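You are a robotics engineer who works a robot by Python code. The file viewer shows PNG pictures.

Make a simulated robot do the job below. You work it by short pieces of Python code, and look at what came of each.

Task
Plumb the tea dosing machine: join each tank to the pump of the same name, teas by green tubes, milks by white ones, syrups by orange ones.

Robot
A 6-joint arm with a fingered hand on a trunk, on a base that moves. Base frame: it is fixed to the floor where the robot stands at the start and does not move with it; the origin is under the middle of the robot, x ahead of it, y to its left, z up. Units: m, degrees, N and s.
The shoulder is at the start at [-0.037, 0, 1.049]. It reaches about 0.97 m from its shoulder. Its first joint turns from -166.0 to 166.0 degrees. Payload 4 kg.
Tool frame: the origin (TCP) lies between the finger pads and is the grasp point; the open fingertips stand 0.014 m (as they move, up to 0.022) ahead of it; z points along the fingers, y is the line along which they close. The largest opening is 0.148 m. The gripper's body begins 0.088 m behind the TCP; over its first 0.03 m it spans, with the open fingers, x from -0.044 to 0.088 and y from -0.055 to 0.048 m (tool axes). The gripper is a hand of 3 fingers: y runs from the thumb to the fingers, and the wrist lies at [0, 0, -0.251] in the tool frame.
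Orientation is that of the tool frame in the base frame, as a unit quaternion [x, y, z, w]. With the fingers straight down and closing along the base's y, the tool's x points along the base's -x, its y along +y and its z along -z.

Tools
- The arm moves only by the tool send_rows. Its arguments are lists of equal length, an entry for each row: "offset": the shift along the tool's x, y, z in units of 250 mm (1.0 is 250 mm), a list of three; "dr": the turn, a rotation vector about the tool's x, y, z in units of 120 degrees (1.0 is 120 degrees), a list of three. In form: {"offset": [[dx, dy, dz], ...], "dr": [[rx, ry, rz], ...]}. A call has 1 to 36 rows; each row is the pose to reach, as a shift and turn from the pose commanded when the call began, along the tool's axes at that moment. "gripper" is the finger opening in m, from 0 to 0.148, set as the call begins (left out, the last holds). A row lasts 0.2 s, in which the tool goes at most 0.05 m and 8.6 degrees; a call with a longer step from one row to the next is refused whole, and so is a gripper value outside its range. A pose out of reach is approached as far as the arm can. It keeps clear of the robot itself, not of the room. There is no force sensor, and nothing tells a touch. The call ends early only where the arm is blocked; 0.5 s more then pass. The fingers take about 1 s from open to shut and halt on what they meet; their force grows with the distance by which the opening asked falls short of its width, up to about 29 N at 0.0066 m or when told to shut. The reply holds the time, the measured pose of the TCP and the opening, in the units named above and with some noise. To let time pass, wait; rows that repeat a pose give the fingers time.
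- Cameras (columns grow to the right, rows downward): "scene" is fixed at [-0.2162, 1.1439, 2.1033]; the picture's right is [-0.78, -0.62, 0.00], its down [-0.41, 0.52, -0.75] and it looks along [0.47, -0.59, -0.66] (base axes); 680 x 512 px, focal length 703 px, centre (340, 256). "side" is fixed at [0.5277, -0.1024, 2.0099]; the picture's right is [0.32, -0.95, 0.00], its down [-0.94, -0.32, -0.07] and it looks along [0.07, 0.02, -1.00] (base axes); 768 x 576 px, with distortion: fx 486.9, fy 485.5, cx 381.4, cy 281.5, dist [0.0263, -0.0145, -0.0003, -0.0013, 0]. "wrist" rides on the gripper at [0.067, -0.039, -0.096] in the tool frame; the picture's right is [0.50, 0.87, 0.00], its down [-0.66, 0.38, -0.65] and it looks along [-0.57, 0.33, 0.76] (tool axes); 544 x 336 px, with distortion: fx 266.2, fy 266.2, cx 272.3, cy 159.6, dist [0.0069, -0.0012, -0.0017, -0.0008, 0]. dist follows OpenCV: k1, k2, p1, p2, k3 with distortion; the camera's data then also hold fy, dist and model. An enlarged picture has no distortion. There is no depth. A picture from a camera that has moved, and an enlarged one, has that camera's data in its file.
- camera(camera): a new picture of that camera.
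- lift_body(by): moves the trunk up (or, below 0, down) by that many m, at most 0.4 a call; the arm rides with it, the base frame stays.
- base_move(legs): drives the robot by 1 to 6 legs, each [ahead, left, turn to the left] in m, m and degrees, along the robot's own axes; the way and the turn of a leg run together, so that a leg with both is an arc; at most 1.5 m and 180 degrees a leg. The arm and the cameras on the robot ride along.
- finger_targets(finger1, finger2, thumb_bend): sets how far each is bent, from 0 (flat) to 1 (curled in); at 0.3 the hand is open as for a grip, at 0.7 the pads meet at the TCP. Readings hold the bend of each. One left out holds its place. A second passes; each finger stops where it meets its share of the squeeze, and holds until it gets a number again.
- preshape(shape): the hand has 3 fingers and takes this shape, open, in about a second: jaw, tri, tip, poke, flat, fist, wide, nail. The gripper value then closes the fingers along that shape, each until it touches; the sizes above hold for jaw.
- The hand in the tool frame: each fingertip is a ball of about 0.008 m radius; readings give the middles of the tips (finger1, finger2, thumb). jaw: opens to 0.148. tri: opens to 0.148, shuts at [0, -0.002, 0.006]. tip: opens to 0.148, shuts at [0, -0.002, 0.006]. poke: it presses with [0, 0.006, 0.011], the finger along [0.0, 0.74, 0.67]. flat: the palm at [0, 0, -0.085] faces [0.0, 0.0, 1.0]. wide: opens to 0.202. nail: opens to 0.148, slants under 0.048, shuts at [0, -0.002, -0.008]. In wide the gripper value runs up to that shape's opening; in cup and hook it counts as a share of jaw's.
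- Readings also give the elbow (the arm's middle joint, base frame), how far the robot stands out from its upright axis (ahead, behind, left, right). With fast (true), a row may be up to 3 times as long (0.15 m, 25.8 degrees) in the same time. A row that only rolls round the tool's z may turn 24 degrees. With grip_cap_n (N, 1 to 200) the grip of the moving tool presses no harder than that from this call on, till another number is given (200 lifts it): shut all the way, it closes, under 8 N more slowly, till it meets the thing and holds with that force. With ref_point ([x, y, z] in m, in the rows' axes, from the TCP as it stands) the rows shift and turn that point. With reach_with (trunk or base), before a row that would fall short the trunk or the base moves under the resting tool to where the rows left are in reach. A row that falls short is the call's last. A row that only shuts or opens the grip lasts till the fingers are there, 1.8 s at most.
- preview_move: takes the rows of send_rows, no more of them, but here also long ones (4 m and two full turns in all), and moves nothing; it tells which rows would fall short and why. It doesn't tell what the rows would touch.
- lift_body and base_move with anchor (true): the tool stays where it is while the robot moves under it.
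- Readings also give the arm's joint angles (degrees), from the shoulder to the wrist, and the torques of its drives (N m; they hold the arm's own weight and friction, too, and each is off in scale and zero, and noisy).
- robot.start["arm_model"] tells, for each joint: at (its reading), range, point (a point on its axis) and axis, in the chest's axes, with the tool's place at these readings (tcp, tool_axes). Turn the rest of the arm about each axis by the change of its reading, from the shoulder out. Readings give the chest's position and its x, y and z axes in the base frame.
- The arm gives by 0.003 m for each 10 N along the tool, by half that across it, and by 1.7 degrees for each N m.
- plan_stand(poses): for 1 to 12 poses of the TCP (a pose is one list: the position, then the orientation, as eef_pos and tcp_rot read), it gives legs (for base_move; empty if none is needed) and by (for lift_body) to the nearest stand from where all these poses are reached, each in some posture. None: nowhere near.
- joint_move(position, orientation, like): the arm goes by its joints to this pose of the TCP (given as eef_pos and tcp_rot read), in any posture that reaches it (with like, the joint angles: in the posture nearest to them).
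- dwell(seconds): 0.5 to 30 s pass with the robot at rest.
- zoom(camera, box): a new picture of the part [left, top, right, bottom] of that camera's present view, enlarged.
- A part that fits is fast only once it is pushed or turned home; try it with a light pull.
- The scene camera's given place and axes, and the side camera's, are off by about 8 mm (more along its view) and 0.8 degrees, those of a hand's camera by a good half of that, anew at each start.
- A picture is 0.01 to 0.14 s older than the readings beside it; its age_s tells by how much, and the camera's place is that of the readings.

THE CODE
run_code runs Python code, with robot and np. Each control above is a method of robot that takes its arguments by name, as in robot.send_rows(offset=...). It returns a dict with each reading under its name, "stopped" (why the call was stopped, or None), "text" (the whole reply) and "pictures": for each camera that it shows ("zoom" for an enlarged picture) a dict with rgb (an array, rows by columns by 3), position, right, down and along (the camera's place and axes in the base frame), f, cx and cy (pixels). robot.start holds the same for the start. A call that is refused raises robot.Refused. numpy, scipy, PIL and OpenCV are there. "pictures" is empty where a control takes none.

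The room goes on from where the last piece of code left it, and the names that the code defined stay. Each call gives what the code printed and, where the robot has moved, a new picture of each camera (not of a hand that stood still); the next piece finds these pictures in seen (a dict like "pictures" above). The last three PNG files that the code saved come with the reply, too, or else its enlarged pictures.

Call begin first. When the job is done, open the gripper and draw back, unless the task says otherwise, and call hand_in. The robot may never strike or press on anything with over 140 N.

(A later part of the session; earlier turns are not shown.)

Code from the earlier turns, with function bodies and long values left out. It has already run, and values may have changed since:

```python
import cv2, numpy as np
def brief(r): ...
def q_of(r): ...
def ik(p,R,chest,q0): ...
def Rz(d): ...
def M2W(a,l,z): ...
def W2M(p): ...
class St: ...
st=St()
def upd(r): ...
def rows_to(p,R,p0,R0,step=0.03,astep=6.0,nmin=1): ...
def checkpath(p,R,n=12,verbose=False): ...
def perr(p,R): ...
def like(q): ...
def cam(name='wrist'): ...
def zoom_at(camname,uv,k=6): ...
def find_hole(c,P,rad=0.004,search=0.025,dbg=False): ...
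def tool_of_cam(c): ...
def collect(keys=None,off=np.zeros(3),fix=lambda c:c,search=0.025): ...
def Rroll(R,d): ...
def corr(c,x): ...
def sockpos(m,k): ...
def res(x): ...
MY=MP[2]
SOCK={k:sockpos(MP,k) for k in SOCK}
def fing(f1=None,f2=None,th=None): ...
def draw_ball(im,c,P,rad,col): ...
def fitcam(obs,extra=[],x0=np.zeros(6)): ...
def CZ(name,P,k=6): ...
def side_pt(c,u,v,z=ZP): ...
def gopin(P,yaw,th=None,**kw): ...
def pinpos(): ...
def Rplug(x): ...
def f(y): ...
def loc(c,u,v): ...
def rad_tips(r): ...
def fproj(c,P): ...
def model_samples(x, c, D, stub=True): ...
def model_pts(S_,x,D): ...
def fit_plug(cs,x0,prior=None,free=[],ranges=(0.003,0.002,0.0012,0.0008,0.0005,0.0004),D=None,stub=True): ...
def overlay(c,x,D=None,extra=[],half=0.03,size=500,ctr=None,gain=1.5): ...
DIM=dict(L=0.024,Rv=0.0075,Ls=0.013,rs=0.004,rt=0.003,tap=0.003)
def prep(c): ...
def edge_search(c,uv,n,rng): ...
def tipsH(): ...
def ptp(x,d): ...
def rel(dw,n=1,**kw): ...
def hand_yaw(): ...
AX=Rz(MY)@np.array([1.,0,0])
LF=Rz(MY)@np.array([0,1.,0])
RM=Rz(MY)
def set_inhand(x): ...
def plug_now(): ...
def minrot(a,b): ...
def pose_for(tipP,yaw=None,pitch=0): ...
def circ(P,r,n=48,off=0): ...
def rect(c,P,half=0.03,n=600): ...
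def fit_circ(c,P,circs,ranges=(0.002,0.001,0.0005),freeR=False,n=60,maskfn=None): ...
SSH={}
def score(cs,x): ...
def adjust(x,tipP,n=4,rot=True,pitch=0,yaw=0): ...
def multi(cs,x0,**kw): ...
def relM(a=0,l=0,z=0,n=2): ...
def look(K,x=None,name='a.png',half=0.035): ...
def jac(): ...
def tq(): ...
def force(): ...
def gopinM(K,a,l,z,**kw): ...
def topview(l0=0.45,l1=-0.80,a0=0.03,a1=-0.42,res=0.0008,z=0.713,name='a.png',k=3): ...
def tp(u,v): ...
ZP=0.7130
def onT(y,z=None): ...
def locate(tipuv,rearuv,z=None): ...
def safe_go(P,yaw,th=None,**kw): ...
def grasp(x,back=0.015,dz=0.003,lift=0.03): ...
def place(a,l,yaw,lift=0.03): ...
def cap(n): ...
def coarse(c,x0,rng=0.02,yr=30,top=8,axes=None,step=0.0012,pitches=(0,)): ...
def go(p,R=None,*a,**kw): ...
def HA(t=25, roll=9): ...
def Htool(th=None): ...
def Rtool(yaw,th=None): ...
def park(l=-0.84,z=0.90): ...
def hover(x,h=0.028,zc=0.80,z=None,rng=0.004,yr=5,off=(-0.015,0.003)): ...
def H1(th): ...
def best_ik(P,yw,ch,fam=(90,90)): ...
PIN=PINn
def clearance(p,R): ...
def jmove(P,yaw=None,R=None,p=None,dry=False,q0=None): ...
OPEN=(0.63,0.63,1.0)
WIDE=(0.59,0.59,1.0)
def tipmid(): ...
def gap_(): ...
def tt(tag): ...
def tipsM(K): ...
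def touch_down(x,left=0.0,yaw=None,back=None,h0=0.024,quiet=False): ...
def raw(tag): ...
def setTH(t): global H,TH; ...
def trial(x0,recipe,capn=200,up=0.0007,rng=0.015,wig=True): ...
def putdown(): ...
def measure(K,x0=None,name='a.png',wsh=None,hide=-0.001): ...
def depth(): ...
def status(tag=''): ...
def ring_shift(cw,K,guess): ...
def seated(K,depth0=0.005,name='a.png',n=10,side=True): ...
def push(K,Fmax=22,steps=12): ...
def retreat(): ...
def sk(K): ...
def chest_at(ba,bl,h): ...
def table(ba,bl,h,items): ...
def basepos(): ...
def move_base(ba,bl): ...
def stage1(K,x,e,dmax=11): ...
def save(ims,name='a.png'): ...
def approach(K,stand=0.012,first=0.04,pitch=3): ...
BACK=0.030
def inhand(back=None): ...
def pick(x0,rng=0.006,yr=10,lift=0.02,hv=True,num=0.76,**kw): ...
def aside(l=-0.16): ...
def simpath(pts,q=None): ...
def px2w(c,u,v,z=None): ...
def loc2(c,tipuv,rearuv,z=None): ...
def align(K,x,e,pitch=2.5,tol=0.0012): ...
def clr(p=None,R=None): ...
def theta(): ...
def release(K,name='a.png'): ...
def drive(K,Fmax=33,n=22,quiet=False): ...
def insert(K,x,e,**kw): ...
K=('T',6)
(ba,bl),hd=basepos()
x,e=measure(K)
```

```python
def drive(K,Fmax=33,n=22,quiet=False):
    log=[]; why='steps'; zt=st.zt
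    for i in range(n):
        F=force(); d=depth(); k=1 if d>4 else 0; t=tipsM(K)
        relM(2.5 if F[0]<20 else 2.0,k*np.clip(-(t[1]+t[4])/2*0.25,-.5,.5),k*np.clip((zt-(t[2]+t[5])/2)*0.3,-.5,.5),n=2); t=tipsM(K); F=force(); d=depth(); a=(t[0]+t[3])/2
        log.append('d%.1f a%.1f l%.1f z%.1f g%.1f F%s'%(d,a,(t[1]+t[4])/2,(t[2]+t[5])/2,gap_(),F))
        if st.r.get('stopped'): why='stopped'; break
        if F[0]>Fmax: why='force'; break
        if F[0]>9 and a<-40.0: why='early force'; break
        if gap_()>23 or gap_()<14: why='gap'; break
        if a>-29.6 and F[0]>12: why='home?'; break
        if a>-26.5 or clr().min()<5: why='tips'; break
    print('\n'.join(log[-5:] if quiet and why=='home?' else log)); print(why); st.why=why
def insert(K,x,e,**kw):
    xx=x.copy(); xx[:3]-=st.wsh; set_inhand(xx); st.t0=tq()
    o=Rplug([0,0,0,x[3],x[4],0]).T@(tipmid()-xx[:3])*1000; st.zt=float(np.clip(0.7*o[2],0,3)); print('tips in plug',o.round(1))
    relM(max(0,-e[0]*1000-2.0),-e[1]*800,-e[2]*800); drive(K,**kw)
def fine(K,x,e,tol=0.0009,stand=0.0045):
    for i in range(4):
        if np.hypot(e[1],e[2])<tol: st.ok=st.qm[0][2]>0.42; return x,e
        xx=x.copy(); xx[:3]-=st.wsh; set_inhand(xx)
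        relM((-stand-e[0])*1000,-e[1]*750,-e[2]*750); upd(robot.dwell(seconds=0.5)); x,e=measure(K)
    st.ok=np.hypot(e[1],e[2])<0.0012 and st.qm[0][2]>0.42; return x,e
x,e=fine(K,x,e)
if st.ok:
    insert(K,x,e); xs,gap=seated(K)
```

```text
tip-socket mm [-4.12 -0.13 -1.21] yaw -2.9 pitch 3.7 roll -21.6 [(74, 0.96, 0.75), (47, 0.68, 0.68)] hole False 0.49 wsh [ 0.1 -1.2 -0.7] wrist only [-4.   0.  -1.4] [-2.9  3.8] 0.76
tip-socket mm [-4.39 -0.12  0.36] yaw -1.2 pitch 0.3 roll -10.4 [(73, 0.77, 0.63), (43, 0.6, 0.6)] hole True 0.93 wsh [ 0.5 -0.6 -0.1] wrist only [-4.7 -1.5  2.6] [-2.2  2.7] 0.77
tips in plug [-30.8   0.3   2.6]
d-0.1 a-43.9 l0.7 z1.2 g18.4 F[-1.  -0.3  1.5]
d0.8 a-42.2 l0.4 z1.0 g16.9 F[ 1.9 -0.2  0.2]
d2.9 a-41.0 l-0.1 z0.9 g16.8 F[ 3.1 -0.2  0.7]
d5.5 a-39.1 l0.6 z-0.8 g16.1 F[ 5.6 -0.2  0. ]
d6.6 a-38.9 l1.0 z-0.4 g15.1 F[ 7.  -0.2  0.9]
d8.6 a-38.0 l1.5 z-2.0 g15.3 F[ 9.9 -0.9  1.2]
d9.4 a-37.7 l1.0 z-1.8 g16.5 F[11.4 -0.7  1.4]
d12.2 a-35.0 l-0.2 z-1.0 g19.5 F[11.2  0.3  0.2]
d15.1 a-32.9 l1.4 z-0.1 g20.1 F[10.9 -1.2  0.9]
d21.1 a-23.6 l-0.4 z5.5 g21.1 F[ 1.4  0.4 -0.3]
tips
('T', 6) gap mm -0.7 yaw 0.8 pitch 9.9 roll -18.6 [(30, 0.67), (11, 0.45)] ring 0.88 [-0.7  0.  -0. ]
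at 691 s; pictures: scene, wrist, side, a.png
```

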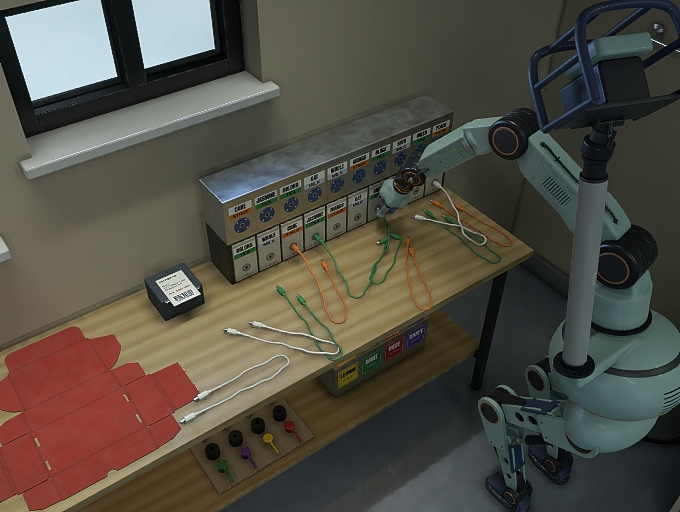

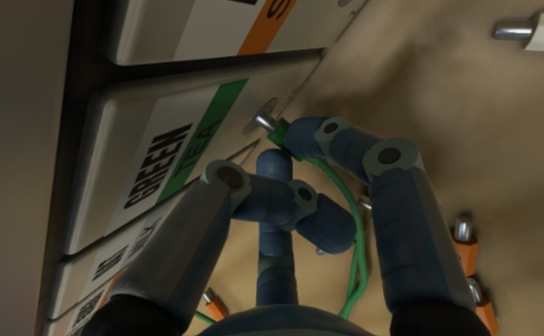

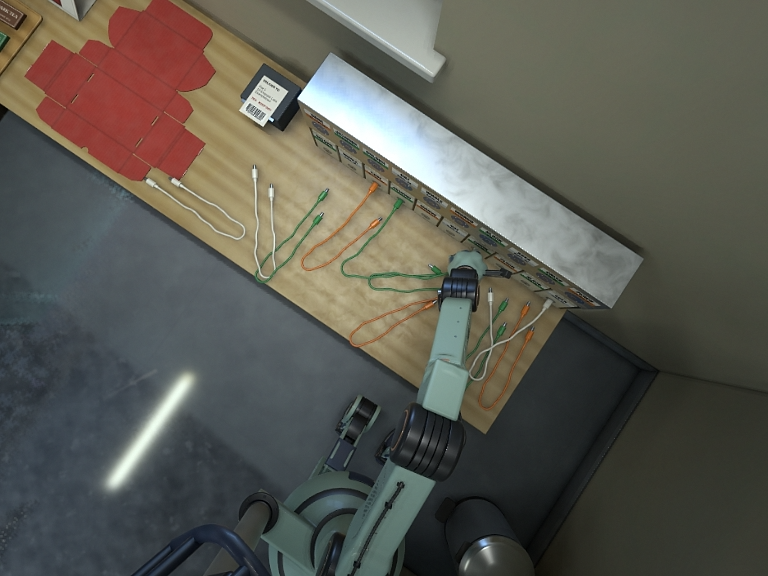

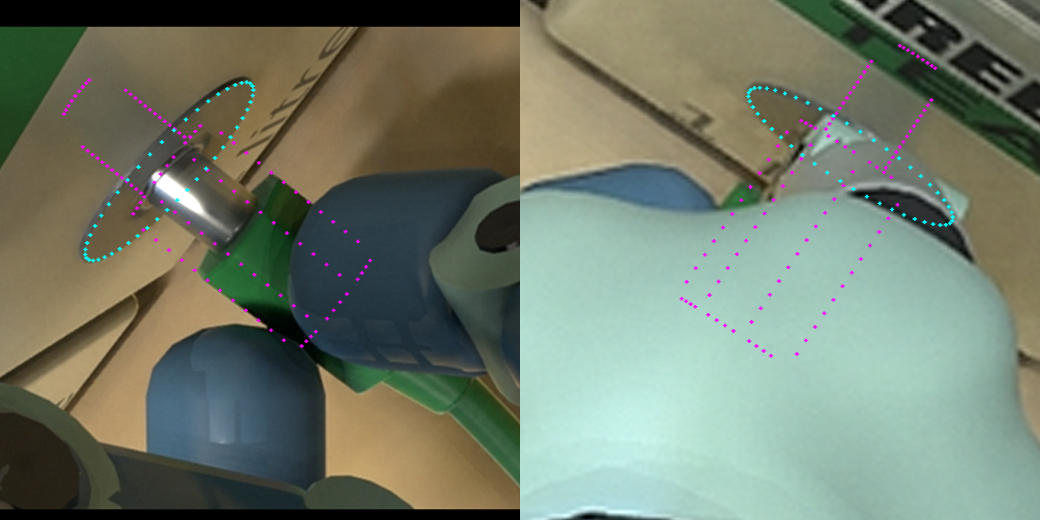

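```python
cw=CZ('wrist',SOCK[K]-0.018*AX,3.0); cw['position']=cw['position']+st.wsh
def pri(y):
    a=Rplug(y)[:,0]; t=((SOCK[K]+0.001*AX-y[:3])@AX)/(a@AX); d=y[:3]+t*a-SOCK[K]; return [d@LF/0.0005,d[2]/0.0005,(y[3]-MY)/6]
best=None
for dep in (0.001,0.003,0.005):
    for pit in (8,14,20):
        for ro in (-15,0,15):
            x=np.r_[0,0,0,MY,pit,ro]; x[:3]=SOCK[K]-Rplug(x)[:,0]*(DIM['Ls']-dep)
            x,D,q_=fit_plug([cw],x,prior=pri,ranges=(0.0012,0.0007,0.0004)); sc=sum(a*b*b for a,b in q_)
            if best is None or sc>best[0]: best=(sc,x,q_)
_,x,q_=best; print((SOCK[K]-x[:3])@AX,x[3:]-[MY,0,0],q_,tipsM(K),force(),clr())
c1=CZ('scene',SOCK[K]-0.02*AX,6)
save([overlay(cw,x,size=512,half=0.035),c1['rgb']])
```

```text
0.008714553683375434 [-4.8147 21.4948 22.124 ] [(57, 0.93)] [-25.5 -10.2   4.6 -24.   10.7   6.6] [ 1.4  0.4 -0.3] [10.8 21.6 11.3 18.6 46.2 51.2]
at 691 s; pictures: a.png
```

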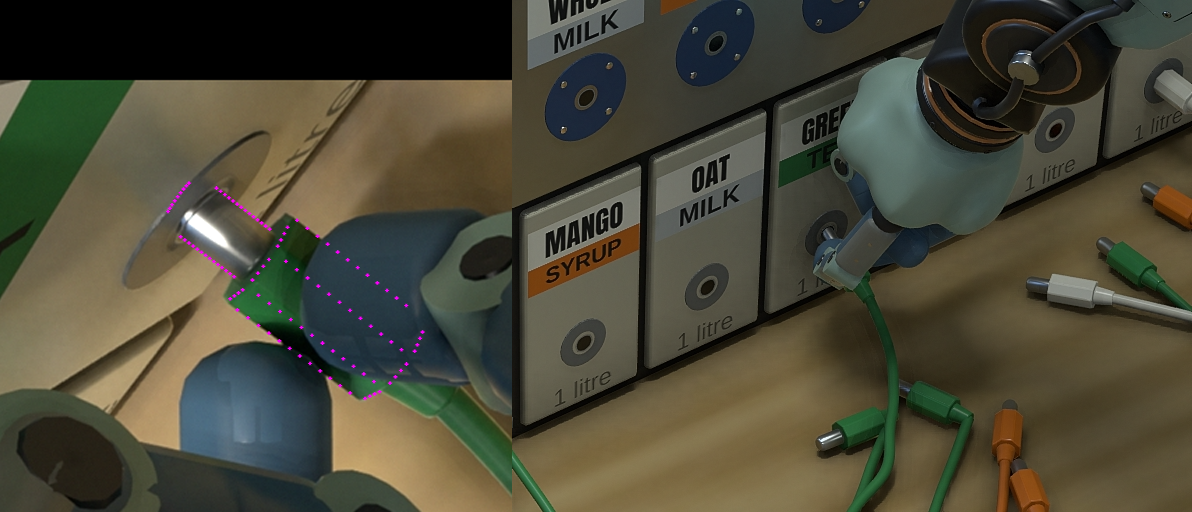

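```python
xh=x.copy()
relM(-2,0,2); fing(*WIDE)
C=RM.T@(ptp(xh,[-0.030,0,0])-SOCK[K])*1000; print(C)
gopinM(K,C[0]-4,C[1],-3,step=0.005); gopinM(K,C[0]-2.5,C[1],C[2]-2.5,step=0.005); upd(robot.dwell(seconds=0.5))
def hang(K,pits=(0,8,14,20),deps=(0.002,0.004,0.006,0.008),name='a.png'):
    cw=CZ('wrist',SOCK[K]-0.018*AX,3.0); w,qc=ring_shift(cw,K,st.wsh); cw['position']=cw['position']+w
    if qc>0.45: st.wsh=w
    def pri(y):
        a=Rplug(y)[:,0]; t=((SOCK[K]+0.001*AX-y[:3])@AX)/(a@AX); d=y[:3]+t*a-SOCK[K]; return [d@LF/0.0005,d[2]/0.0005,(y[3]-MY)/6]
    best=None
    for dep in deps:
        for pit in pits:
            for ro in (-15,0,15):
                x=np.r_[0,0,0,MY,pit,ro]; x[:3]=SOCK[K]-Rplug(x)[:,0]*(DIM['Ls']-dep)
                x,D,q_=fit_plug([cw],x,prior=pri,ranges=(0.0012,0.0007,0.0004)); sc=sum(a*b*b for a,b in q_)
                if best is None or sc>best[0]: best=(sc,x,q_)
    _,x,q_=best; C=RM.T@(ptp(x,[-0.030,0,0])-SOCK[K])*1000
    print('hang gap',round((SOCK[K]-x[:3])@AX*1000,1),(x[3:]-[MY,0,0]).round(1),q_,'cone',C.round(1),'tips',tipsM(K),'ring',round(qc,2))
    cs=CZ('side',SOCK[K]-0.018*AX); cs['position']=cs['position']+SSH[K]
    st.ims=[overlay(c,x,size=512,half=0.035) for c in (cw,cs)]; save(st.ims,name); return x,C
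x,C=hang(K)
```

```text
[-36.5296   3.0614 -14.3865]
hang gap 6.5 [-2.1  6.5 14. ] [(89, 0.28)] cone [-36.3   1.7  -4.2] tips [-43.1 -21.1 -17.6 -43.8  26.7 -17.9] ring 0.6
at 696 s; pictures: scene, wrist, side, a.png
```

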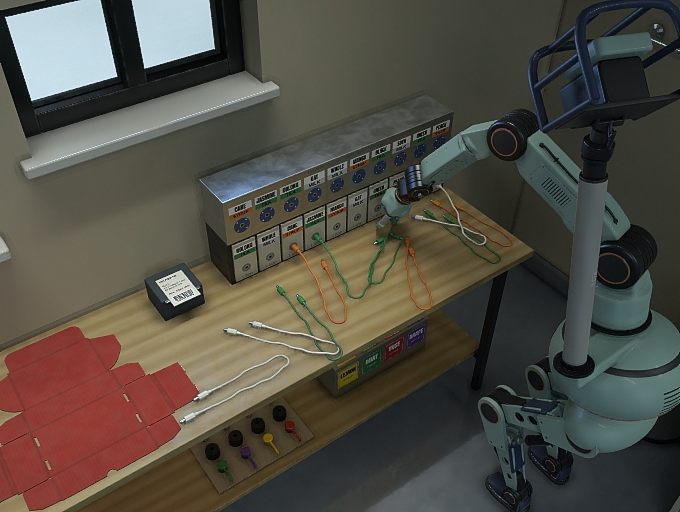

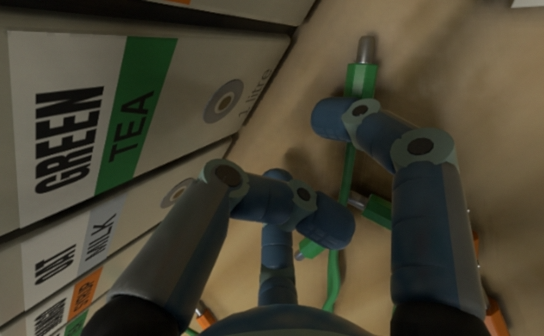

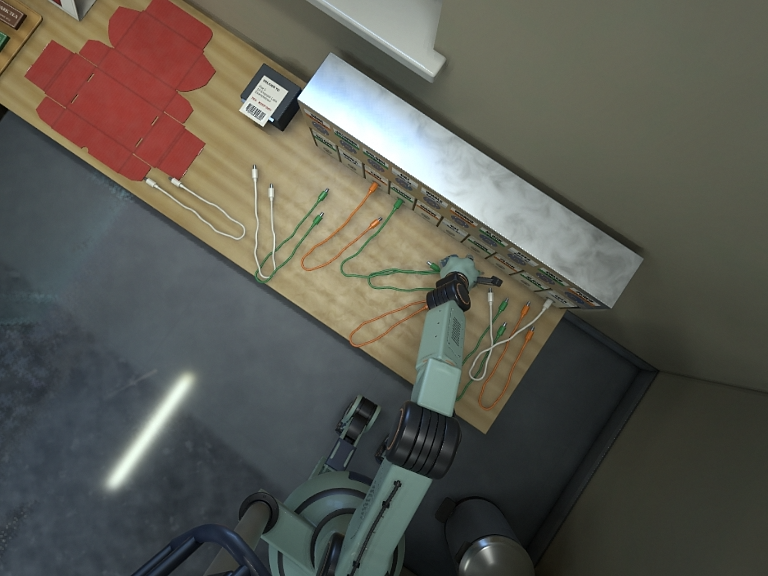

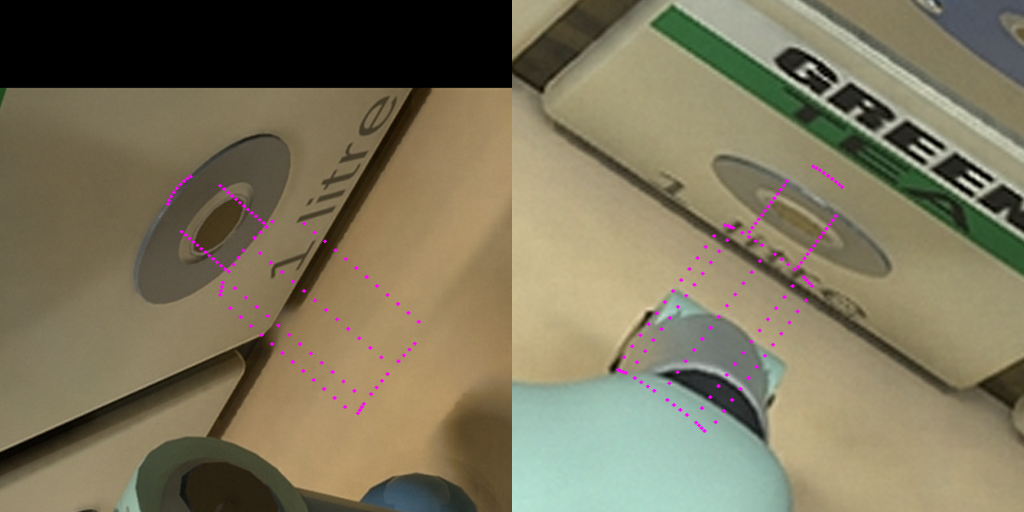

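```python
relM(-15,0,60,n=4); aside(-0.2); topview(-0.15,-0.7,0.03,-0.42,res=0.0005);
```

```text
at 700 s; pictures: scene, wrist, side, a.png
```

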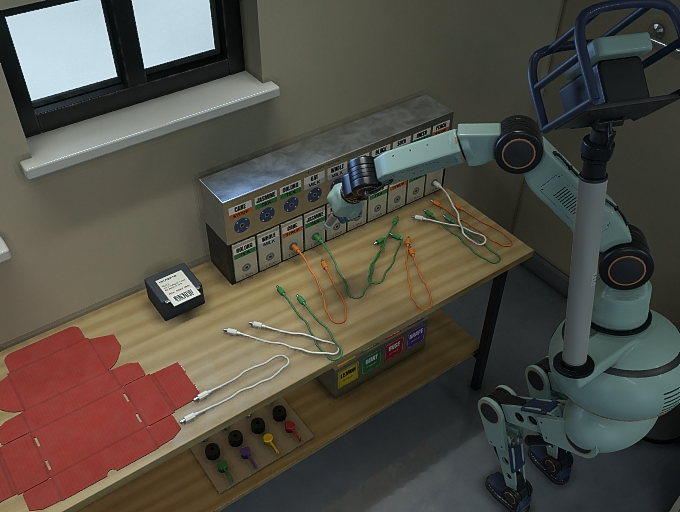

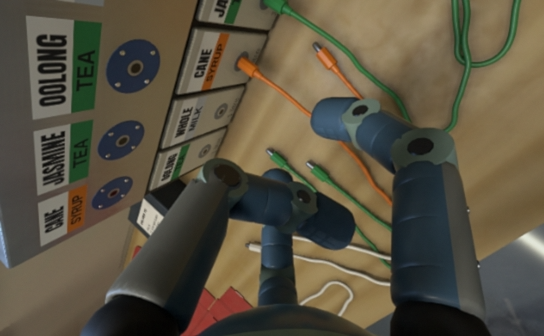

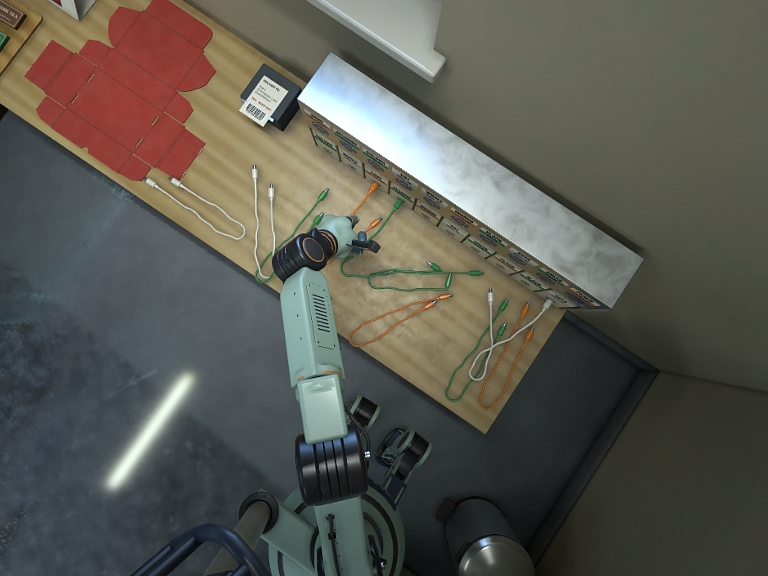

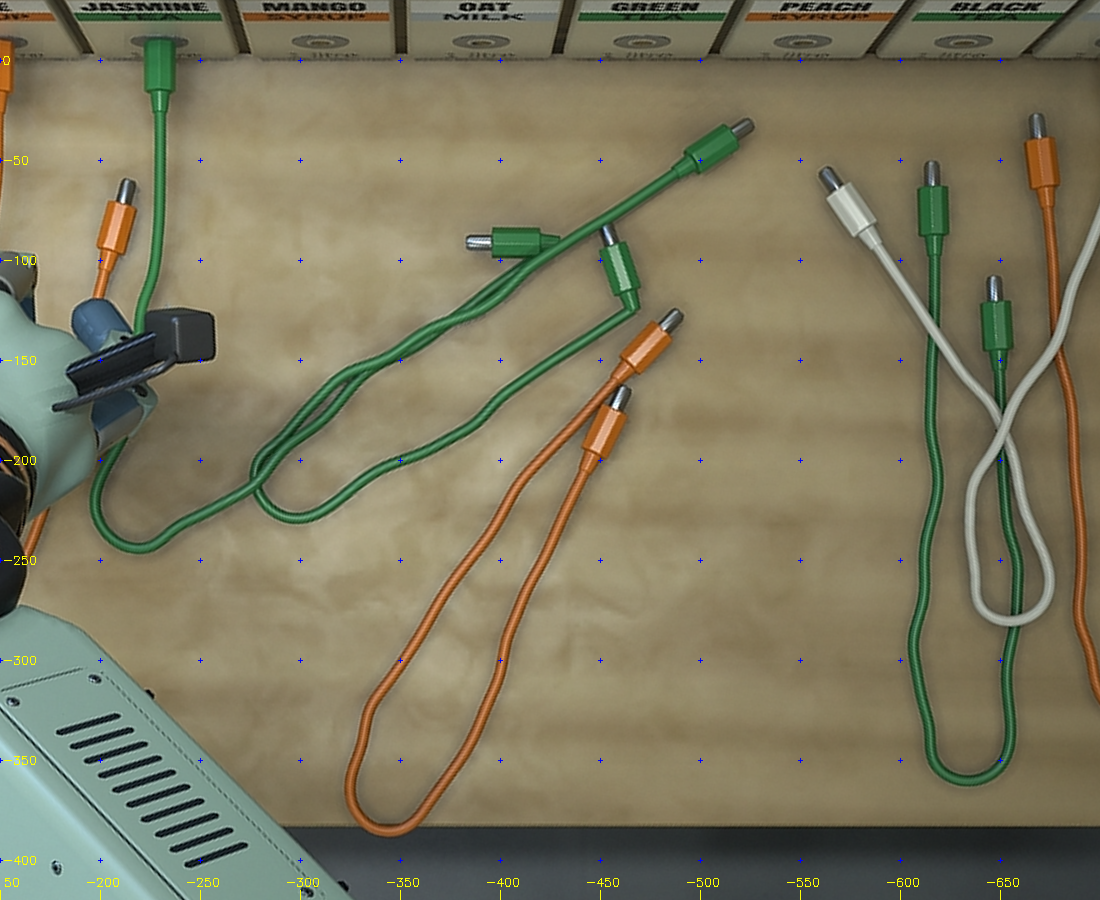

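```python
NARROW=(0.66,0.66,1.0)
def touch2(x,left=0.0,yaw=None,back=None,h0=0.024,Fz=4.0):
    yaw=x[3] if yaw is None else yaw
    G=ptp(x,[-(BACK if back is None else back),0,0])+Rz(yaw)@[0,left,0]; G[2]=ZP if abs(G[2]-ZP)<0.0015 else G[2]
    gopin(G+[0,0,h0],yaw,step=0.01); fing(*NARROW); m=tipsH()[:2].mean(0); G=G-Rz(yaw)@[0,m[1]/1000,0]
    gopin(G+[0,0,0.013],yaw,step=0.006); upd(robot.dwell(seconds=0.5)); e=pinpos()-G; st.t0=tq(); t0=tipsH()[:2]
    rel([-e[0]*.7,-e[1]*.7,0.004-0.013-0.7*(e[2]-0.013)],3)
    for i in range(9):
        rel([0,0,-0.001],1); t=tipsH()[:2]; F=force(); d=(Rz(yaw).T@(pinpos()-G)*1000).round(1)
        if ((t-t0)[:,2].max()>2.2 and i>=1) or F[2]<-Fz: break
    print('  down',i,d,t.ravel(),F,'from',t0.ravel())
    st.ok=d[2]+t[:,2].mean()<4.2
    return G
def pick(x0,rng=0.006,yr=10,lift=0.025,hv=True,num=0.76,**kw):
    x=hover(x0,rng=rng,yr=yr,off=(-0.010,0)) if hv else x0
    if hv and not st.ok: save(st.ims); print('NOT FOUND'); return x
    touch2(x,**kw)
    if not st.ok: print('BLOCKED'); st.ims=st.ims[:2]+[overlay(CZ('wrist',x[:3],2.5),x,size=400,half=0.04)]; save(st.ims); return x
    fing(num,num); tt('shut'); print(force())
    rel([0,0,lift],5); upd(robot.dwell(seconds=0.5)); tt('lifted')
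    return inhand()
x=locate((753,123),(678,173)); G=W2M(ptp(x,[-0.03,0,0]))
simpath([(-0.13,-0.42,0.86,-40),(G[0],G[1],0.80,x[3]-MY),(G[0],G[1],0.715,x[3]-MY)])
R=Rtool(x[3]); print(clr(ptp(x,[-0.03,0,0])-R@PIN,R))
```

```text
side [-0.0378 -0.5153  0.713 ] [-56.7  -2.8  -0.4] [(69, 0.72, 0.6)]
(-0.13, -0.42, 0.86, -40) [-29.  31.  89. 129. -48. 103.] 0.0 min|J6| 48 clear 0.119
(np.float64(-0.0542837252848135), np.float64(-0.49022883358418506), 0.8, np.float64(-56.73369251061332)) [-20.  47.  68. 135. -56. 103.] 0.0 min|J6| 49 clear 0.028
(np.float64(-0.0542837252848135), np.float64(-0.49022883358418506), 0.715, np.float64(-56.73369251061332)) [-20.  56.  66. 131. -51. 109.] 0.0 min|J6| 51 clear 0.028
[102.8  31.5  42.4  47.   97.6  28.1]
at 700 s; pictures: 1247_zoom.png
```

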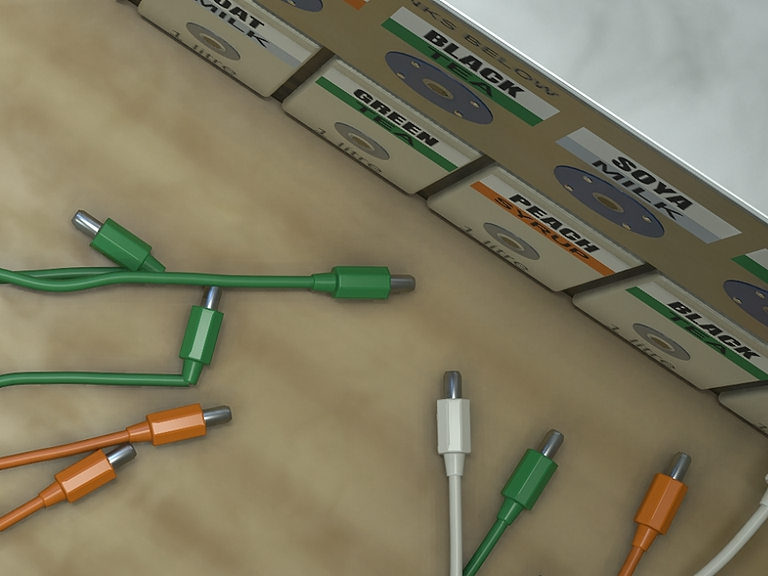

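```python
gopin(M2W(-0.13,-0.42,0.86),MY-40)
x=pick(x,lift=0.03)
```

```text
wrist [-0.0375 -0.5144  0.713 ] [-57.8  -1.4   1.6] [(71, 0.68, 0.56)] d [-0.5  0.8 -0. ] q [-21.1  52.8  67.  132.2 -52.8 108.2]
  down 5 [-0.  -0.1  0.8] [  1.4 -12.5   1.6   1.1  12.5   1.7] [ 0.2 -0.8 -4.1] from [  0.6 -13.4   1.    0.2  12.7  -0.8]
shut [  4.9 -10.4   5.    4.4   9.1   4.8] gap 19.5 [0.7, 0.7, 1.0]
[-0.2  0.1  0.4]
lifted [  4.9 -10.4   5.    4.4   9.1   4.8] gap 19.5 [0.7, 0.7, 1.0]
in hand: yaw -0.3 pitch -3.2 roll 4.2 tips in plug [-29.4   0.2  -4.2] gap 19.5 [(63, 0.97, 0.76)]
at 718 s; pictures: scene, wrist, side, a.png
```

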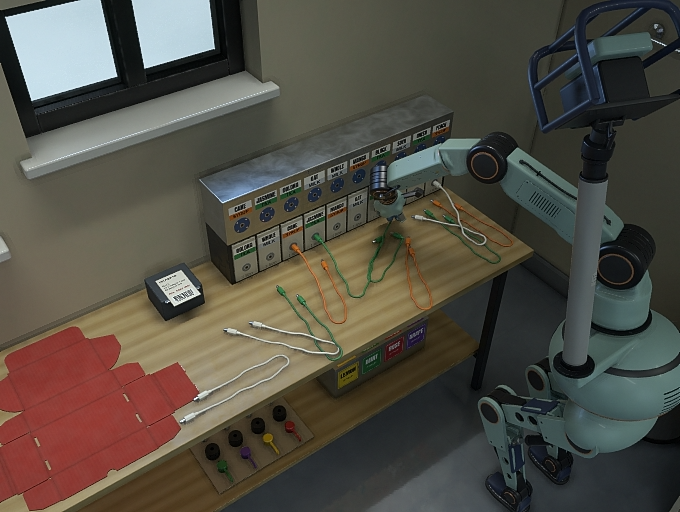

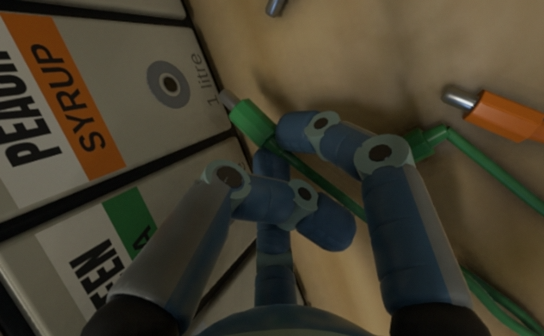

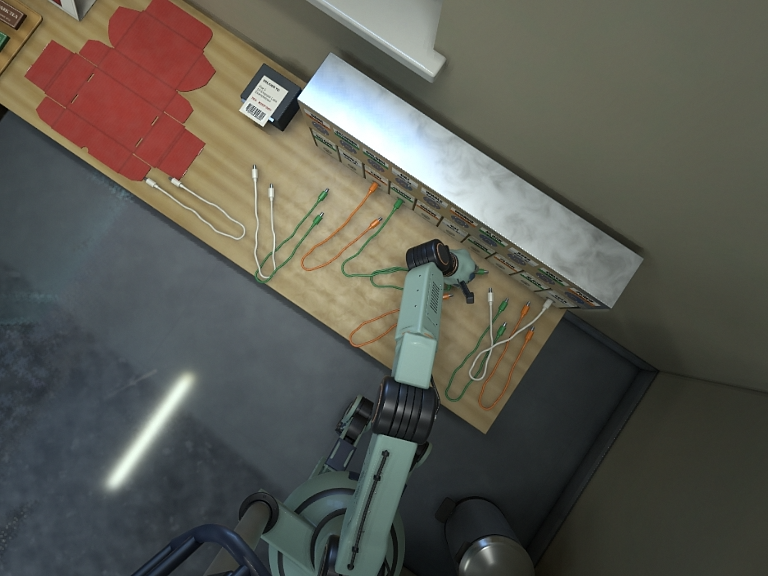

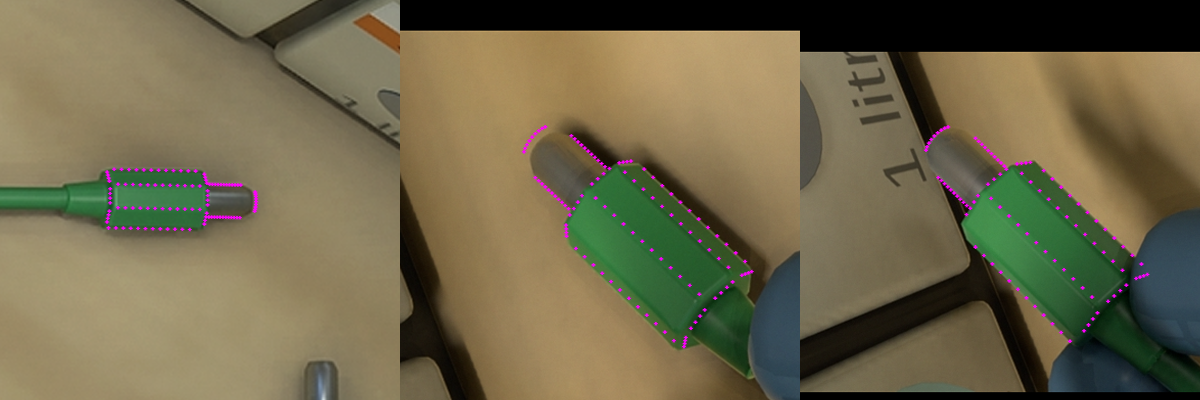

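```python
def inhand2():
    x=inhand(); m=tipmid(); cw=CZ('wrist',ptp(x,[-0.006,0,0]),3.6); cs=CZ('side',x[:3])
    Kn=min(SSH,key=lambda k:np.linalg.norm(SOCK[k]-x[:3])); cs['position']=cs['position']+SSH[Kn]; prep(cs)
    g=cs['lab']; hand=((g[...,1]>g[...,0]*1.08)&(g[...,2]>g[...,0]*1.0)&(g[...,1]>70)&(g[...,1]<g[...,0]*1.45)).astype(np.uint8)
    cs['mask']|=cv2.dilate(cv2.morphologyEx(hand,cv2.MORPH_OPEN,np.ones((7,7),np.uint8)),np.ones((5,5),np.uint8))
    d=x[:3]-cw['position']; d/=np.linalg.norm(d)
    x,q_=multi([cw,cs],x,starts=[x+np.r_[d*t,0,0,0] for t in np.arange(-0.0045,0.0046,0.0015)],ranges=(0.001,0.0008,0.0005,0.0005))
    print('2 cams: yaw',round(x[3]-hand_yaw(),1),'pitch',round(x[4],1),'tips in plug',(Rplug([0,0,0,x[3],x[4],0]).T@(m-x[:3])*1000).round(1),q_)
    st.ims=[overlay(c,x,size=450,half=0.035) for c in (cw,cs)]; save(st.ims); return x
gopin(M2W(-0.075,-0.47,0.81),MY-45,step=0.015)
gopin(M2W(-0.075,-0.36,0.81),MY-15,step=0.015)
gopin(M2W(-0.070,-0.305,0.755),MY-3,step=0.015); upd(robot.dwell(seconds=0.5)); tt('there')
x=inhand2()
c2=CZ('scene',M2W(-0.14,-0.33,0.735),4); save(c2['rgb'],'b.png')
```

```text
there [  4.9 -10.4   5.    4.4   9.1   4.8] gap 19.5 [0.7, 0.7, 1.0]
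in hand: yaw -1.1 pitch 1.1 roll 0.4 tips in plug [-29.6   2.   -6.2] gap 19.5 [(66, 0.97, 0.76)]
2 cams: yaw -1.8 pitch 2.1 tips in plug [-30.    1.2  -4.9] [(65, 0.94, 0.71), (69, 0.67, 0.58)]
at 724 s; pictures: scene, wrist, side, a.png, b.png
```

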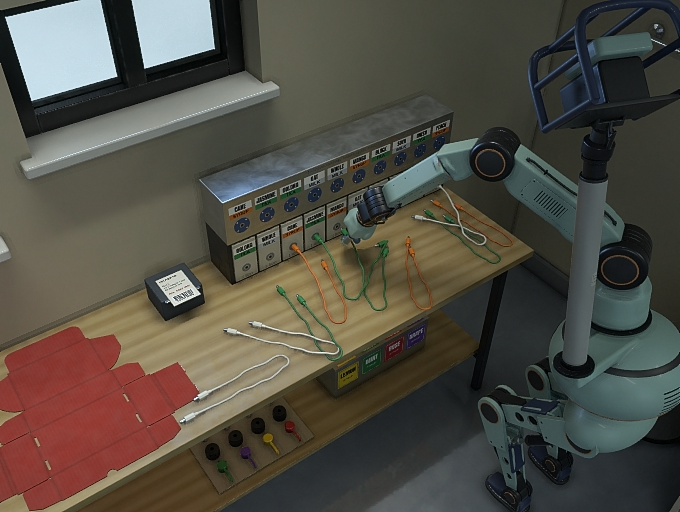

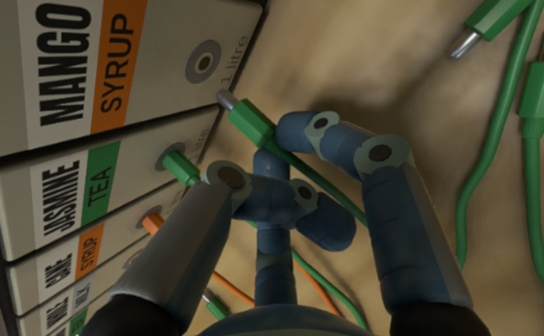

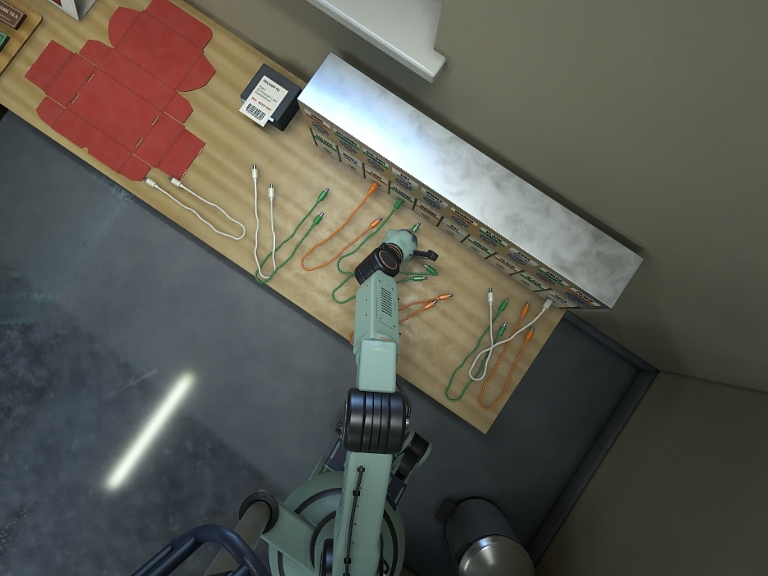

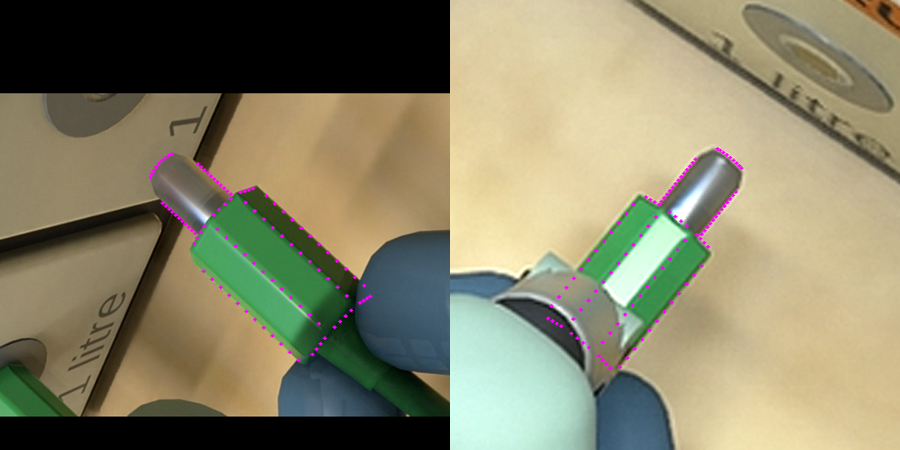

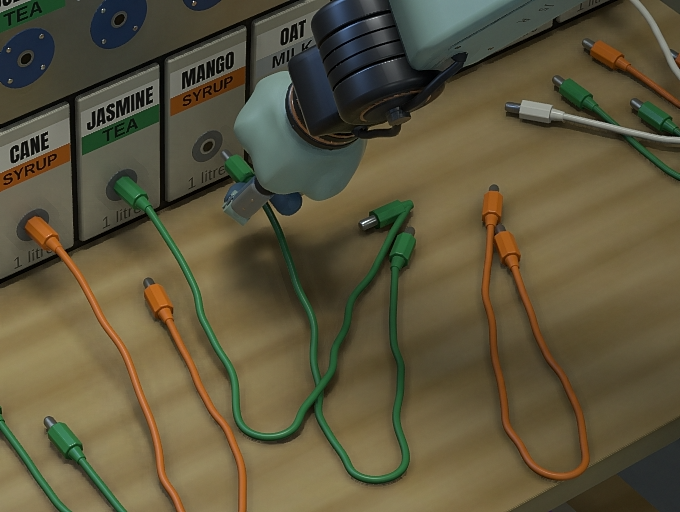

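```python
gopin(M2W(-0.075,-0.305,0.725),MY-3,step=0.01); st.t0=tq()
rel([0,0,ZP+0.0005-pinpos()[2]],3); print(force(),tipsH()[:2].ravel())
fing(0.67,0.67,1.0); fing(*OPEN); rel([0,0,0.05],4)
gopin(M2W(-0.16,-0.45,0.92),MY-25); topview(0.45,-0.55,0.03,-0.45,res=0.0008);
```

```text
[ 0.9 -0.1 -1. ] [  4.9 -10.4   5.    4.4   9.1   4.8]
at 731 s; pictures: scene, wrist, side, a.png
```

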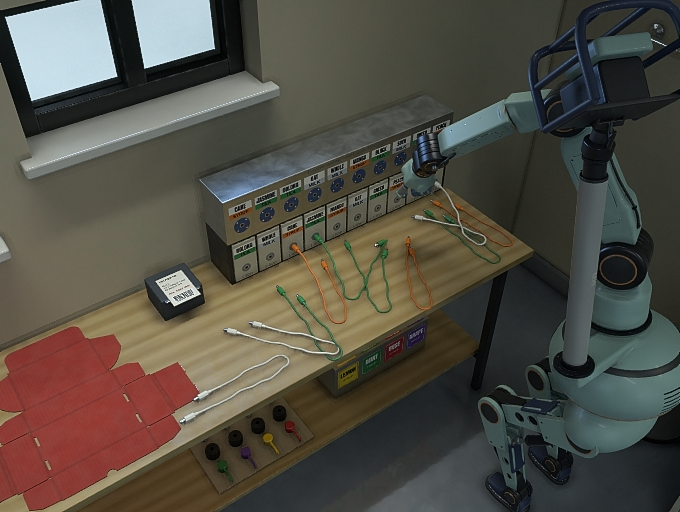

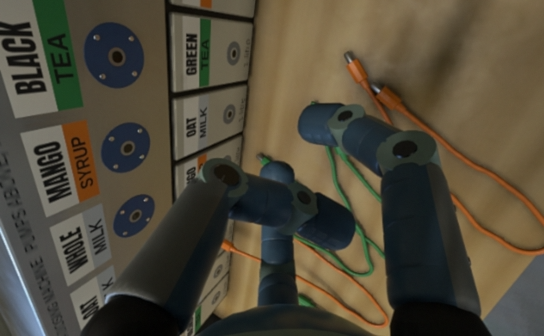

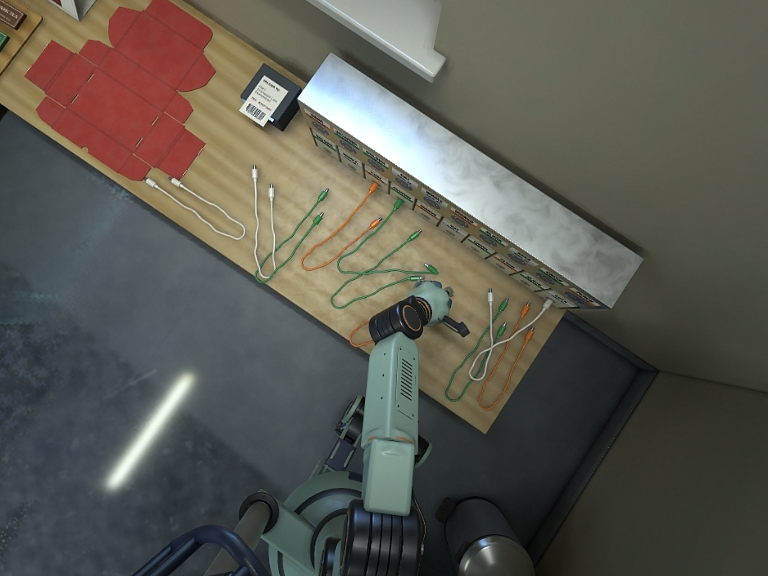

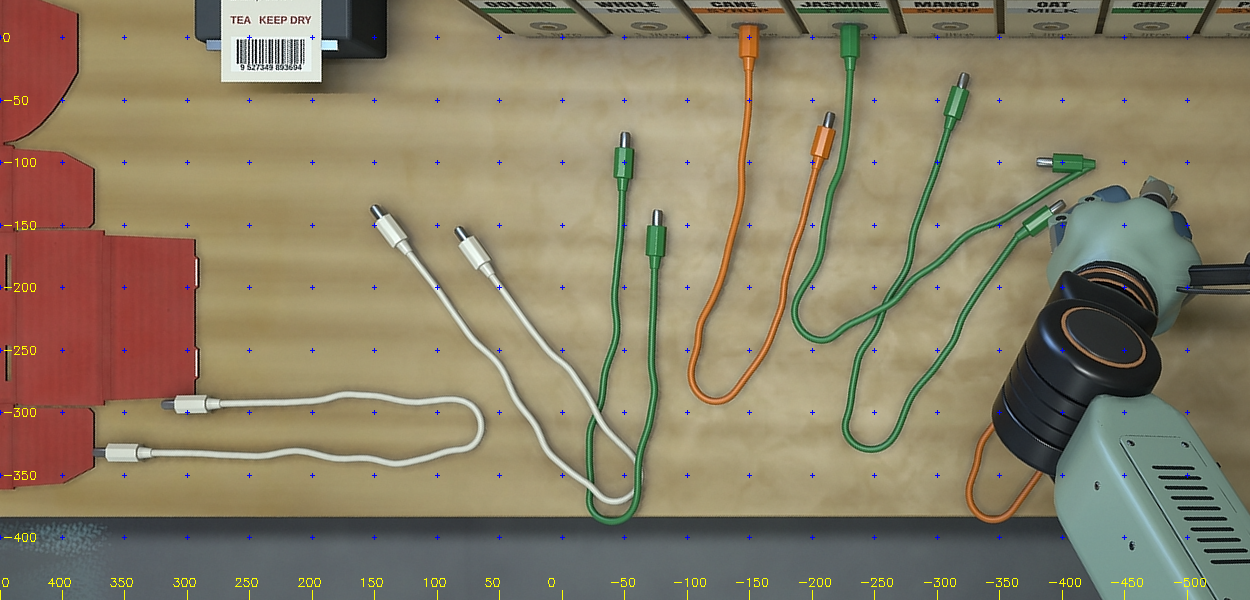

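```python
c1=CZ('side',M2W(-0.335,-0.03,0.71),6); c2=CZ('scene',M2W(-0.335,-0.03,0.71),6)
save([c1['rgb'][140:440,230:530].repeat(2,0).repeat(2,1),c2['rgb']])
items=[sk(('T',0)),sk(('T',1)),sk(('P',0)),sk(('P',1)),sk(('P',2)),('G1',(-0.12,-0.05,0.715),0),('W2a',(-0.17,0.125,0.715),35),('W2b',(-0.19,0.06,0.715),35),('O1',(-0.10,-0.205,0.715),-13)]
for bl in (-0.36,-0.28,0.30): table(-0.69,bl,1.03,items)
```

```text
-- base -0.69 -0.36 1.03
('T', 0) [array([-33.,  58.,  56., 138., -34.,  61.])]
('T', 1) [array([-27.,  51.,  70., 133., -25.,  64.])]
('P', 0) [array([-34.,  47.,  54., 148., -46.,  50.])]
('P', 1) [array([-28.,  39.,  68., 148., -37.,  47.])]
('P', 2) [array([-21.,  33.,  78., 151., -30.,  41.])]
G1 [array([-33.,  48.,  87., 103., -23., 100.])]
W2a [array([-42.,  54.,  76., 131., -13.,  49.])]
W2b [array([-38.,  47.,  92.,  86.,  -7.,  93.])]
O1 [array([-20.,  44.,  96.,  92., -20., 114.])]
-- base -0.69 -0.28 1.03
('T', 0) [array([-26.,  51.,  71., 133., -25.,  64.])]
('T', 1) [array([-20.,  46.,  80., 130., -18.,  63.])]
('P', 0) [array([-28.,  38.,  69., 148., -37.,  47.])]
('P', 1) [array([-21.,  33.,  78., 151., -30.,  41.])]
('P', 2) [array([-13.,  29.,  84., 158., -25.,  29.])]
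G1 [array([-25.,  44.,  97.,  85., -17., 114.])]
W2a []
W2b [array([-31.,  42., 102.,  19.,  -7., 155.])]
O1 [array([-12.,  41., 101.,  76., -15., 124.])]
-- base -0.69 0.3 1.03
('T', 0) [array([ 28.,  53.,  67.,  46.,  27., 117.])]
('T', 1) [array([ 34.,  60.,  52.,  41.,  36., 120.])]
('P', 0) [array([ 29.,  40.,  65.,  32.,  39., 132.])]
('P', 1) [array([ 35.,  49.,  49.,  32.,  49., 130.])]
('P', 2) []
G1 [array([36., 51., 81., 69., 26., 86.])]
W2a [array([ 29.,  43., 100.,  75.,  36.,  51.])]
W2b [array([36., 45., 96., 69., 40., 52.])]
O1 [array([ 43.,  68.,  45.,  40.,  35., 123.])]
at 731 s; pictures: a.png
```

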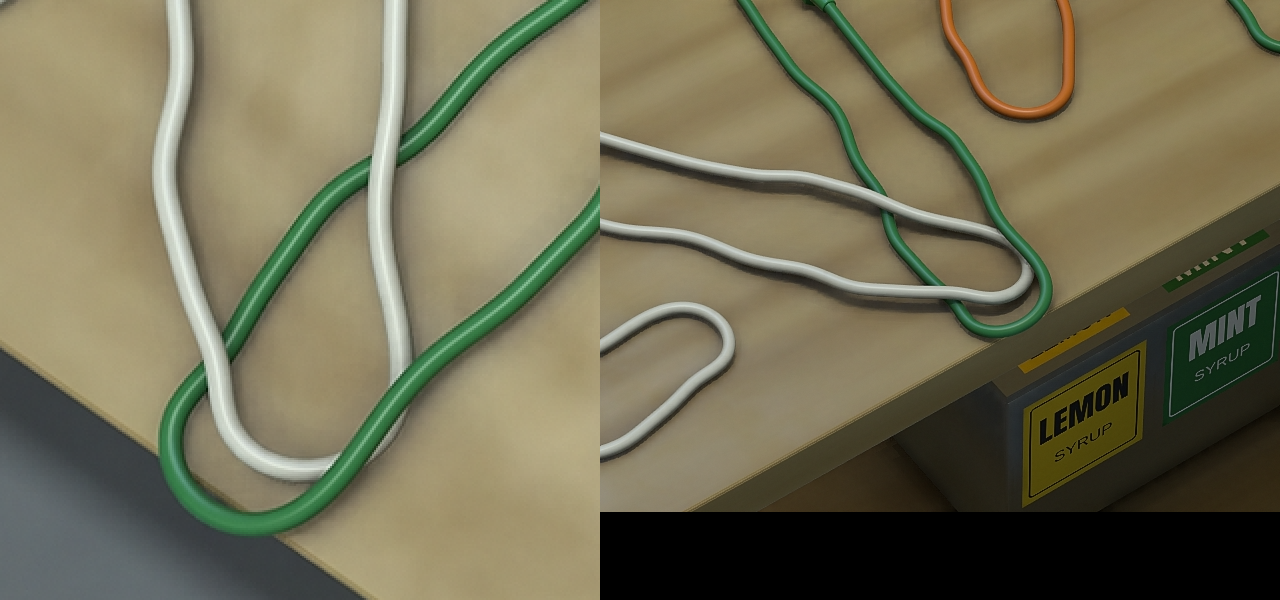

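```python
def pick(x0,rng=0.006,yr=10,lift=0.025,hv=True,num=0.76,rise=0.0015,yaw=None,**kw):
    x=hover(x0,rng=rng,yr=yr,off=(-0.010,0),yaw=yaw) if hv else x0
    if hv and not st.ok: save(st.ims); print('NOT FOUND'); return x
    touch2(x,yaw=yaw,**kw)
    if not st.ok: print('BLOCKED'); st.ims=st.ims[:2]+[overlay(CZ('wrist',x[:3],2.5),x,size=400,half=0.04)]; save(st.ims); return x
    if rise: rel([0,0,rise],1)
    fing(num,num); tt('shut')
    rel([0,0,lift],5); upd(robot.dwell(seconds=0.5)); tt('lifted')
    return inhand()
def hover(x,h=0.028,zc=0.80,z=None,rng=0.004,yr=5,off=(-0.015,0.003),yaw=None):
    yaw=x[3] if yaw is None else yaw
    G=ptp(x,[-BACK,0,0])+Rz(yaw)@[off[0],off[1],0]
    if np.linalg.norm((pinpos()-G)[:2])>0.04:
        if pinpos()[2]<zc-0.005: go(st.p+[0,0,zc-pinpos()[2]])
        gopin([G[0],G[1],max(zc,min(pinpos()[2],0.86))],yaw)
    fing(*OPEN)
    gopin(G+[0,0,h],yaw,step=0.015); upd(robot.dwell(seconds=0.5))
    cw=CZ('wrist',ptp(x,[-0.005,0,0]),4 if rng<0.01 else 3)
    x1,q_=multi([cw],x,prior=lambda y:onT(y,z),starts=coarse(cw,x,rng,yr)+[x]); print('wrist',W2M(x1[:3]),(x1[3:]-[MY,0,0]).round(1),q_,'d',(Rplug(x).T@(x1[:3]-x[:3])*1000).round(1),'q',st.q)
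    st.ims=st.ims[:1]+[overlay(cw,x1,size=400)]; st.ok=q_[0][2]>0.5
    return x1
x=locate((458,228),(490,275)); xW2b=x.copy(); im=st.ims
gopin(M2W(-0.22,-0.33,0.92),MY)
move_base(-0.69,-0.34)
G=W2M(ptp(x,[-0.03,0,0])); simpath([(G[0],G[1],0.80,22),(G[0],G[1],0.715,22),(G[0]+.055,G[1]+.055,0.725,15)]); save(im)
```

```text
side [-0.1628  0.0769  0.713 ] [35.2 -2.1  9.6] [(67, 0.69, 0.6)]
base (array([-0.6911, -0.3391]), np.float64(-0.2639732630235496)) hand [-0.2185 -0.0696  0.9205]
(np.float64(-0.18726685942736435), np.float64(0.05967195207786091), 0.8, 22) [-40.  37.  95. 116. -17.  74.] 0.0 min|J6| 17 clear 0.155
(np.float64(-0.18726685942736435), np.float64(0.05967195207786091), 0.715, 22) [-39.  46.  93.  89. -15. 101.] 0.0 min|J6| 15 clear 0.155
(np.float64(-0.13226685942736435), np.float64(0.1146719520778609), 0.725, 15) [-42.  55.  70. 126. -25.  70.] 0.0 min|J6| 16 clear 0.109
at 736 s; pictures: scene, wrist, side, a.png
```

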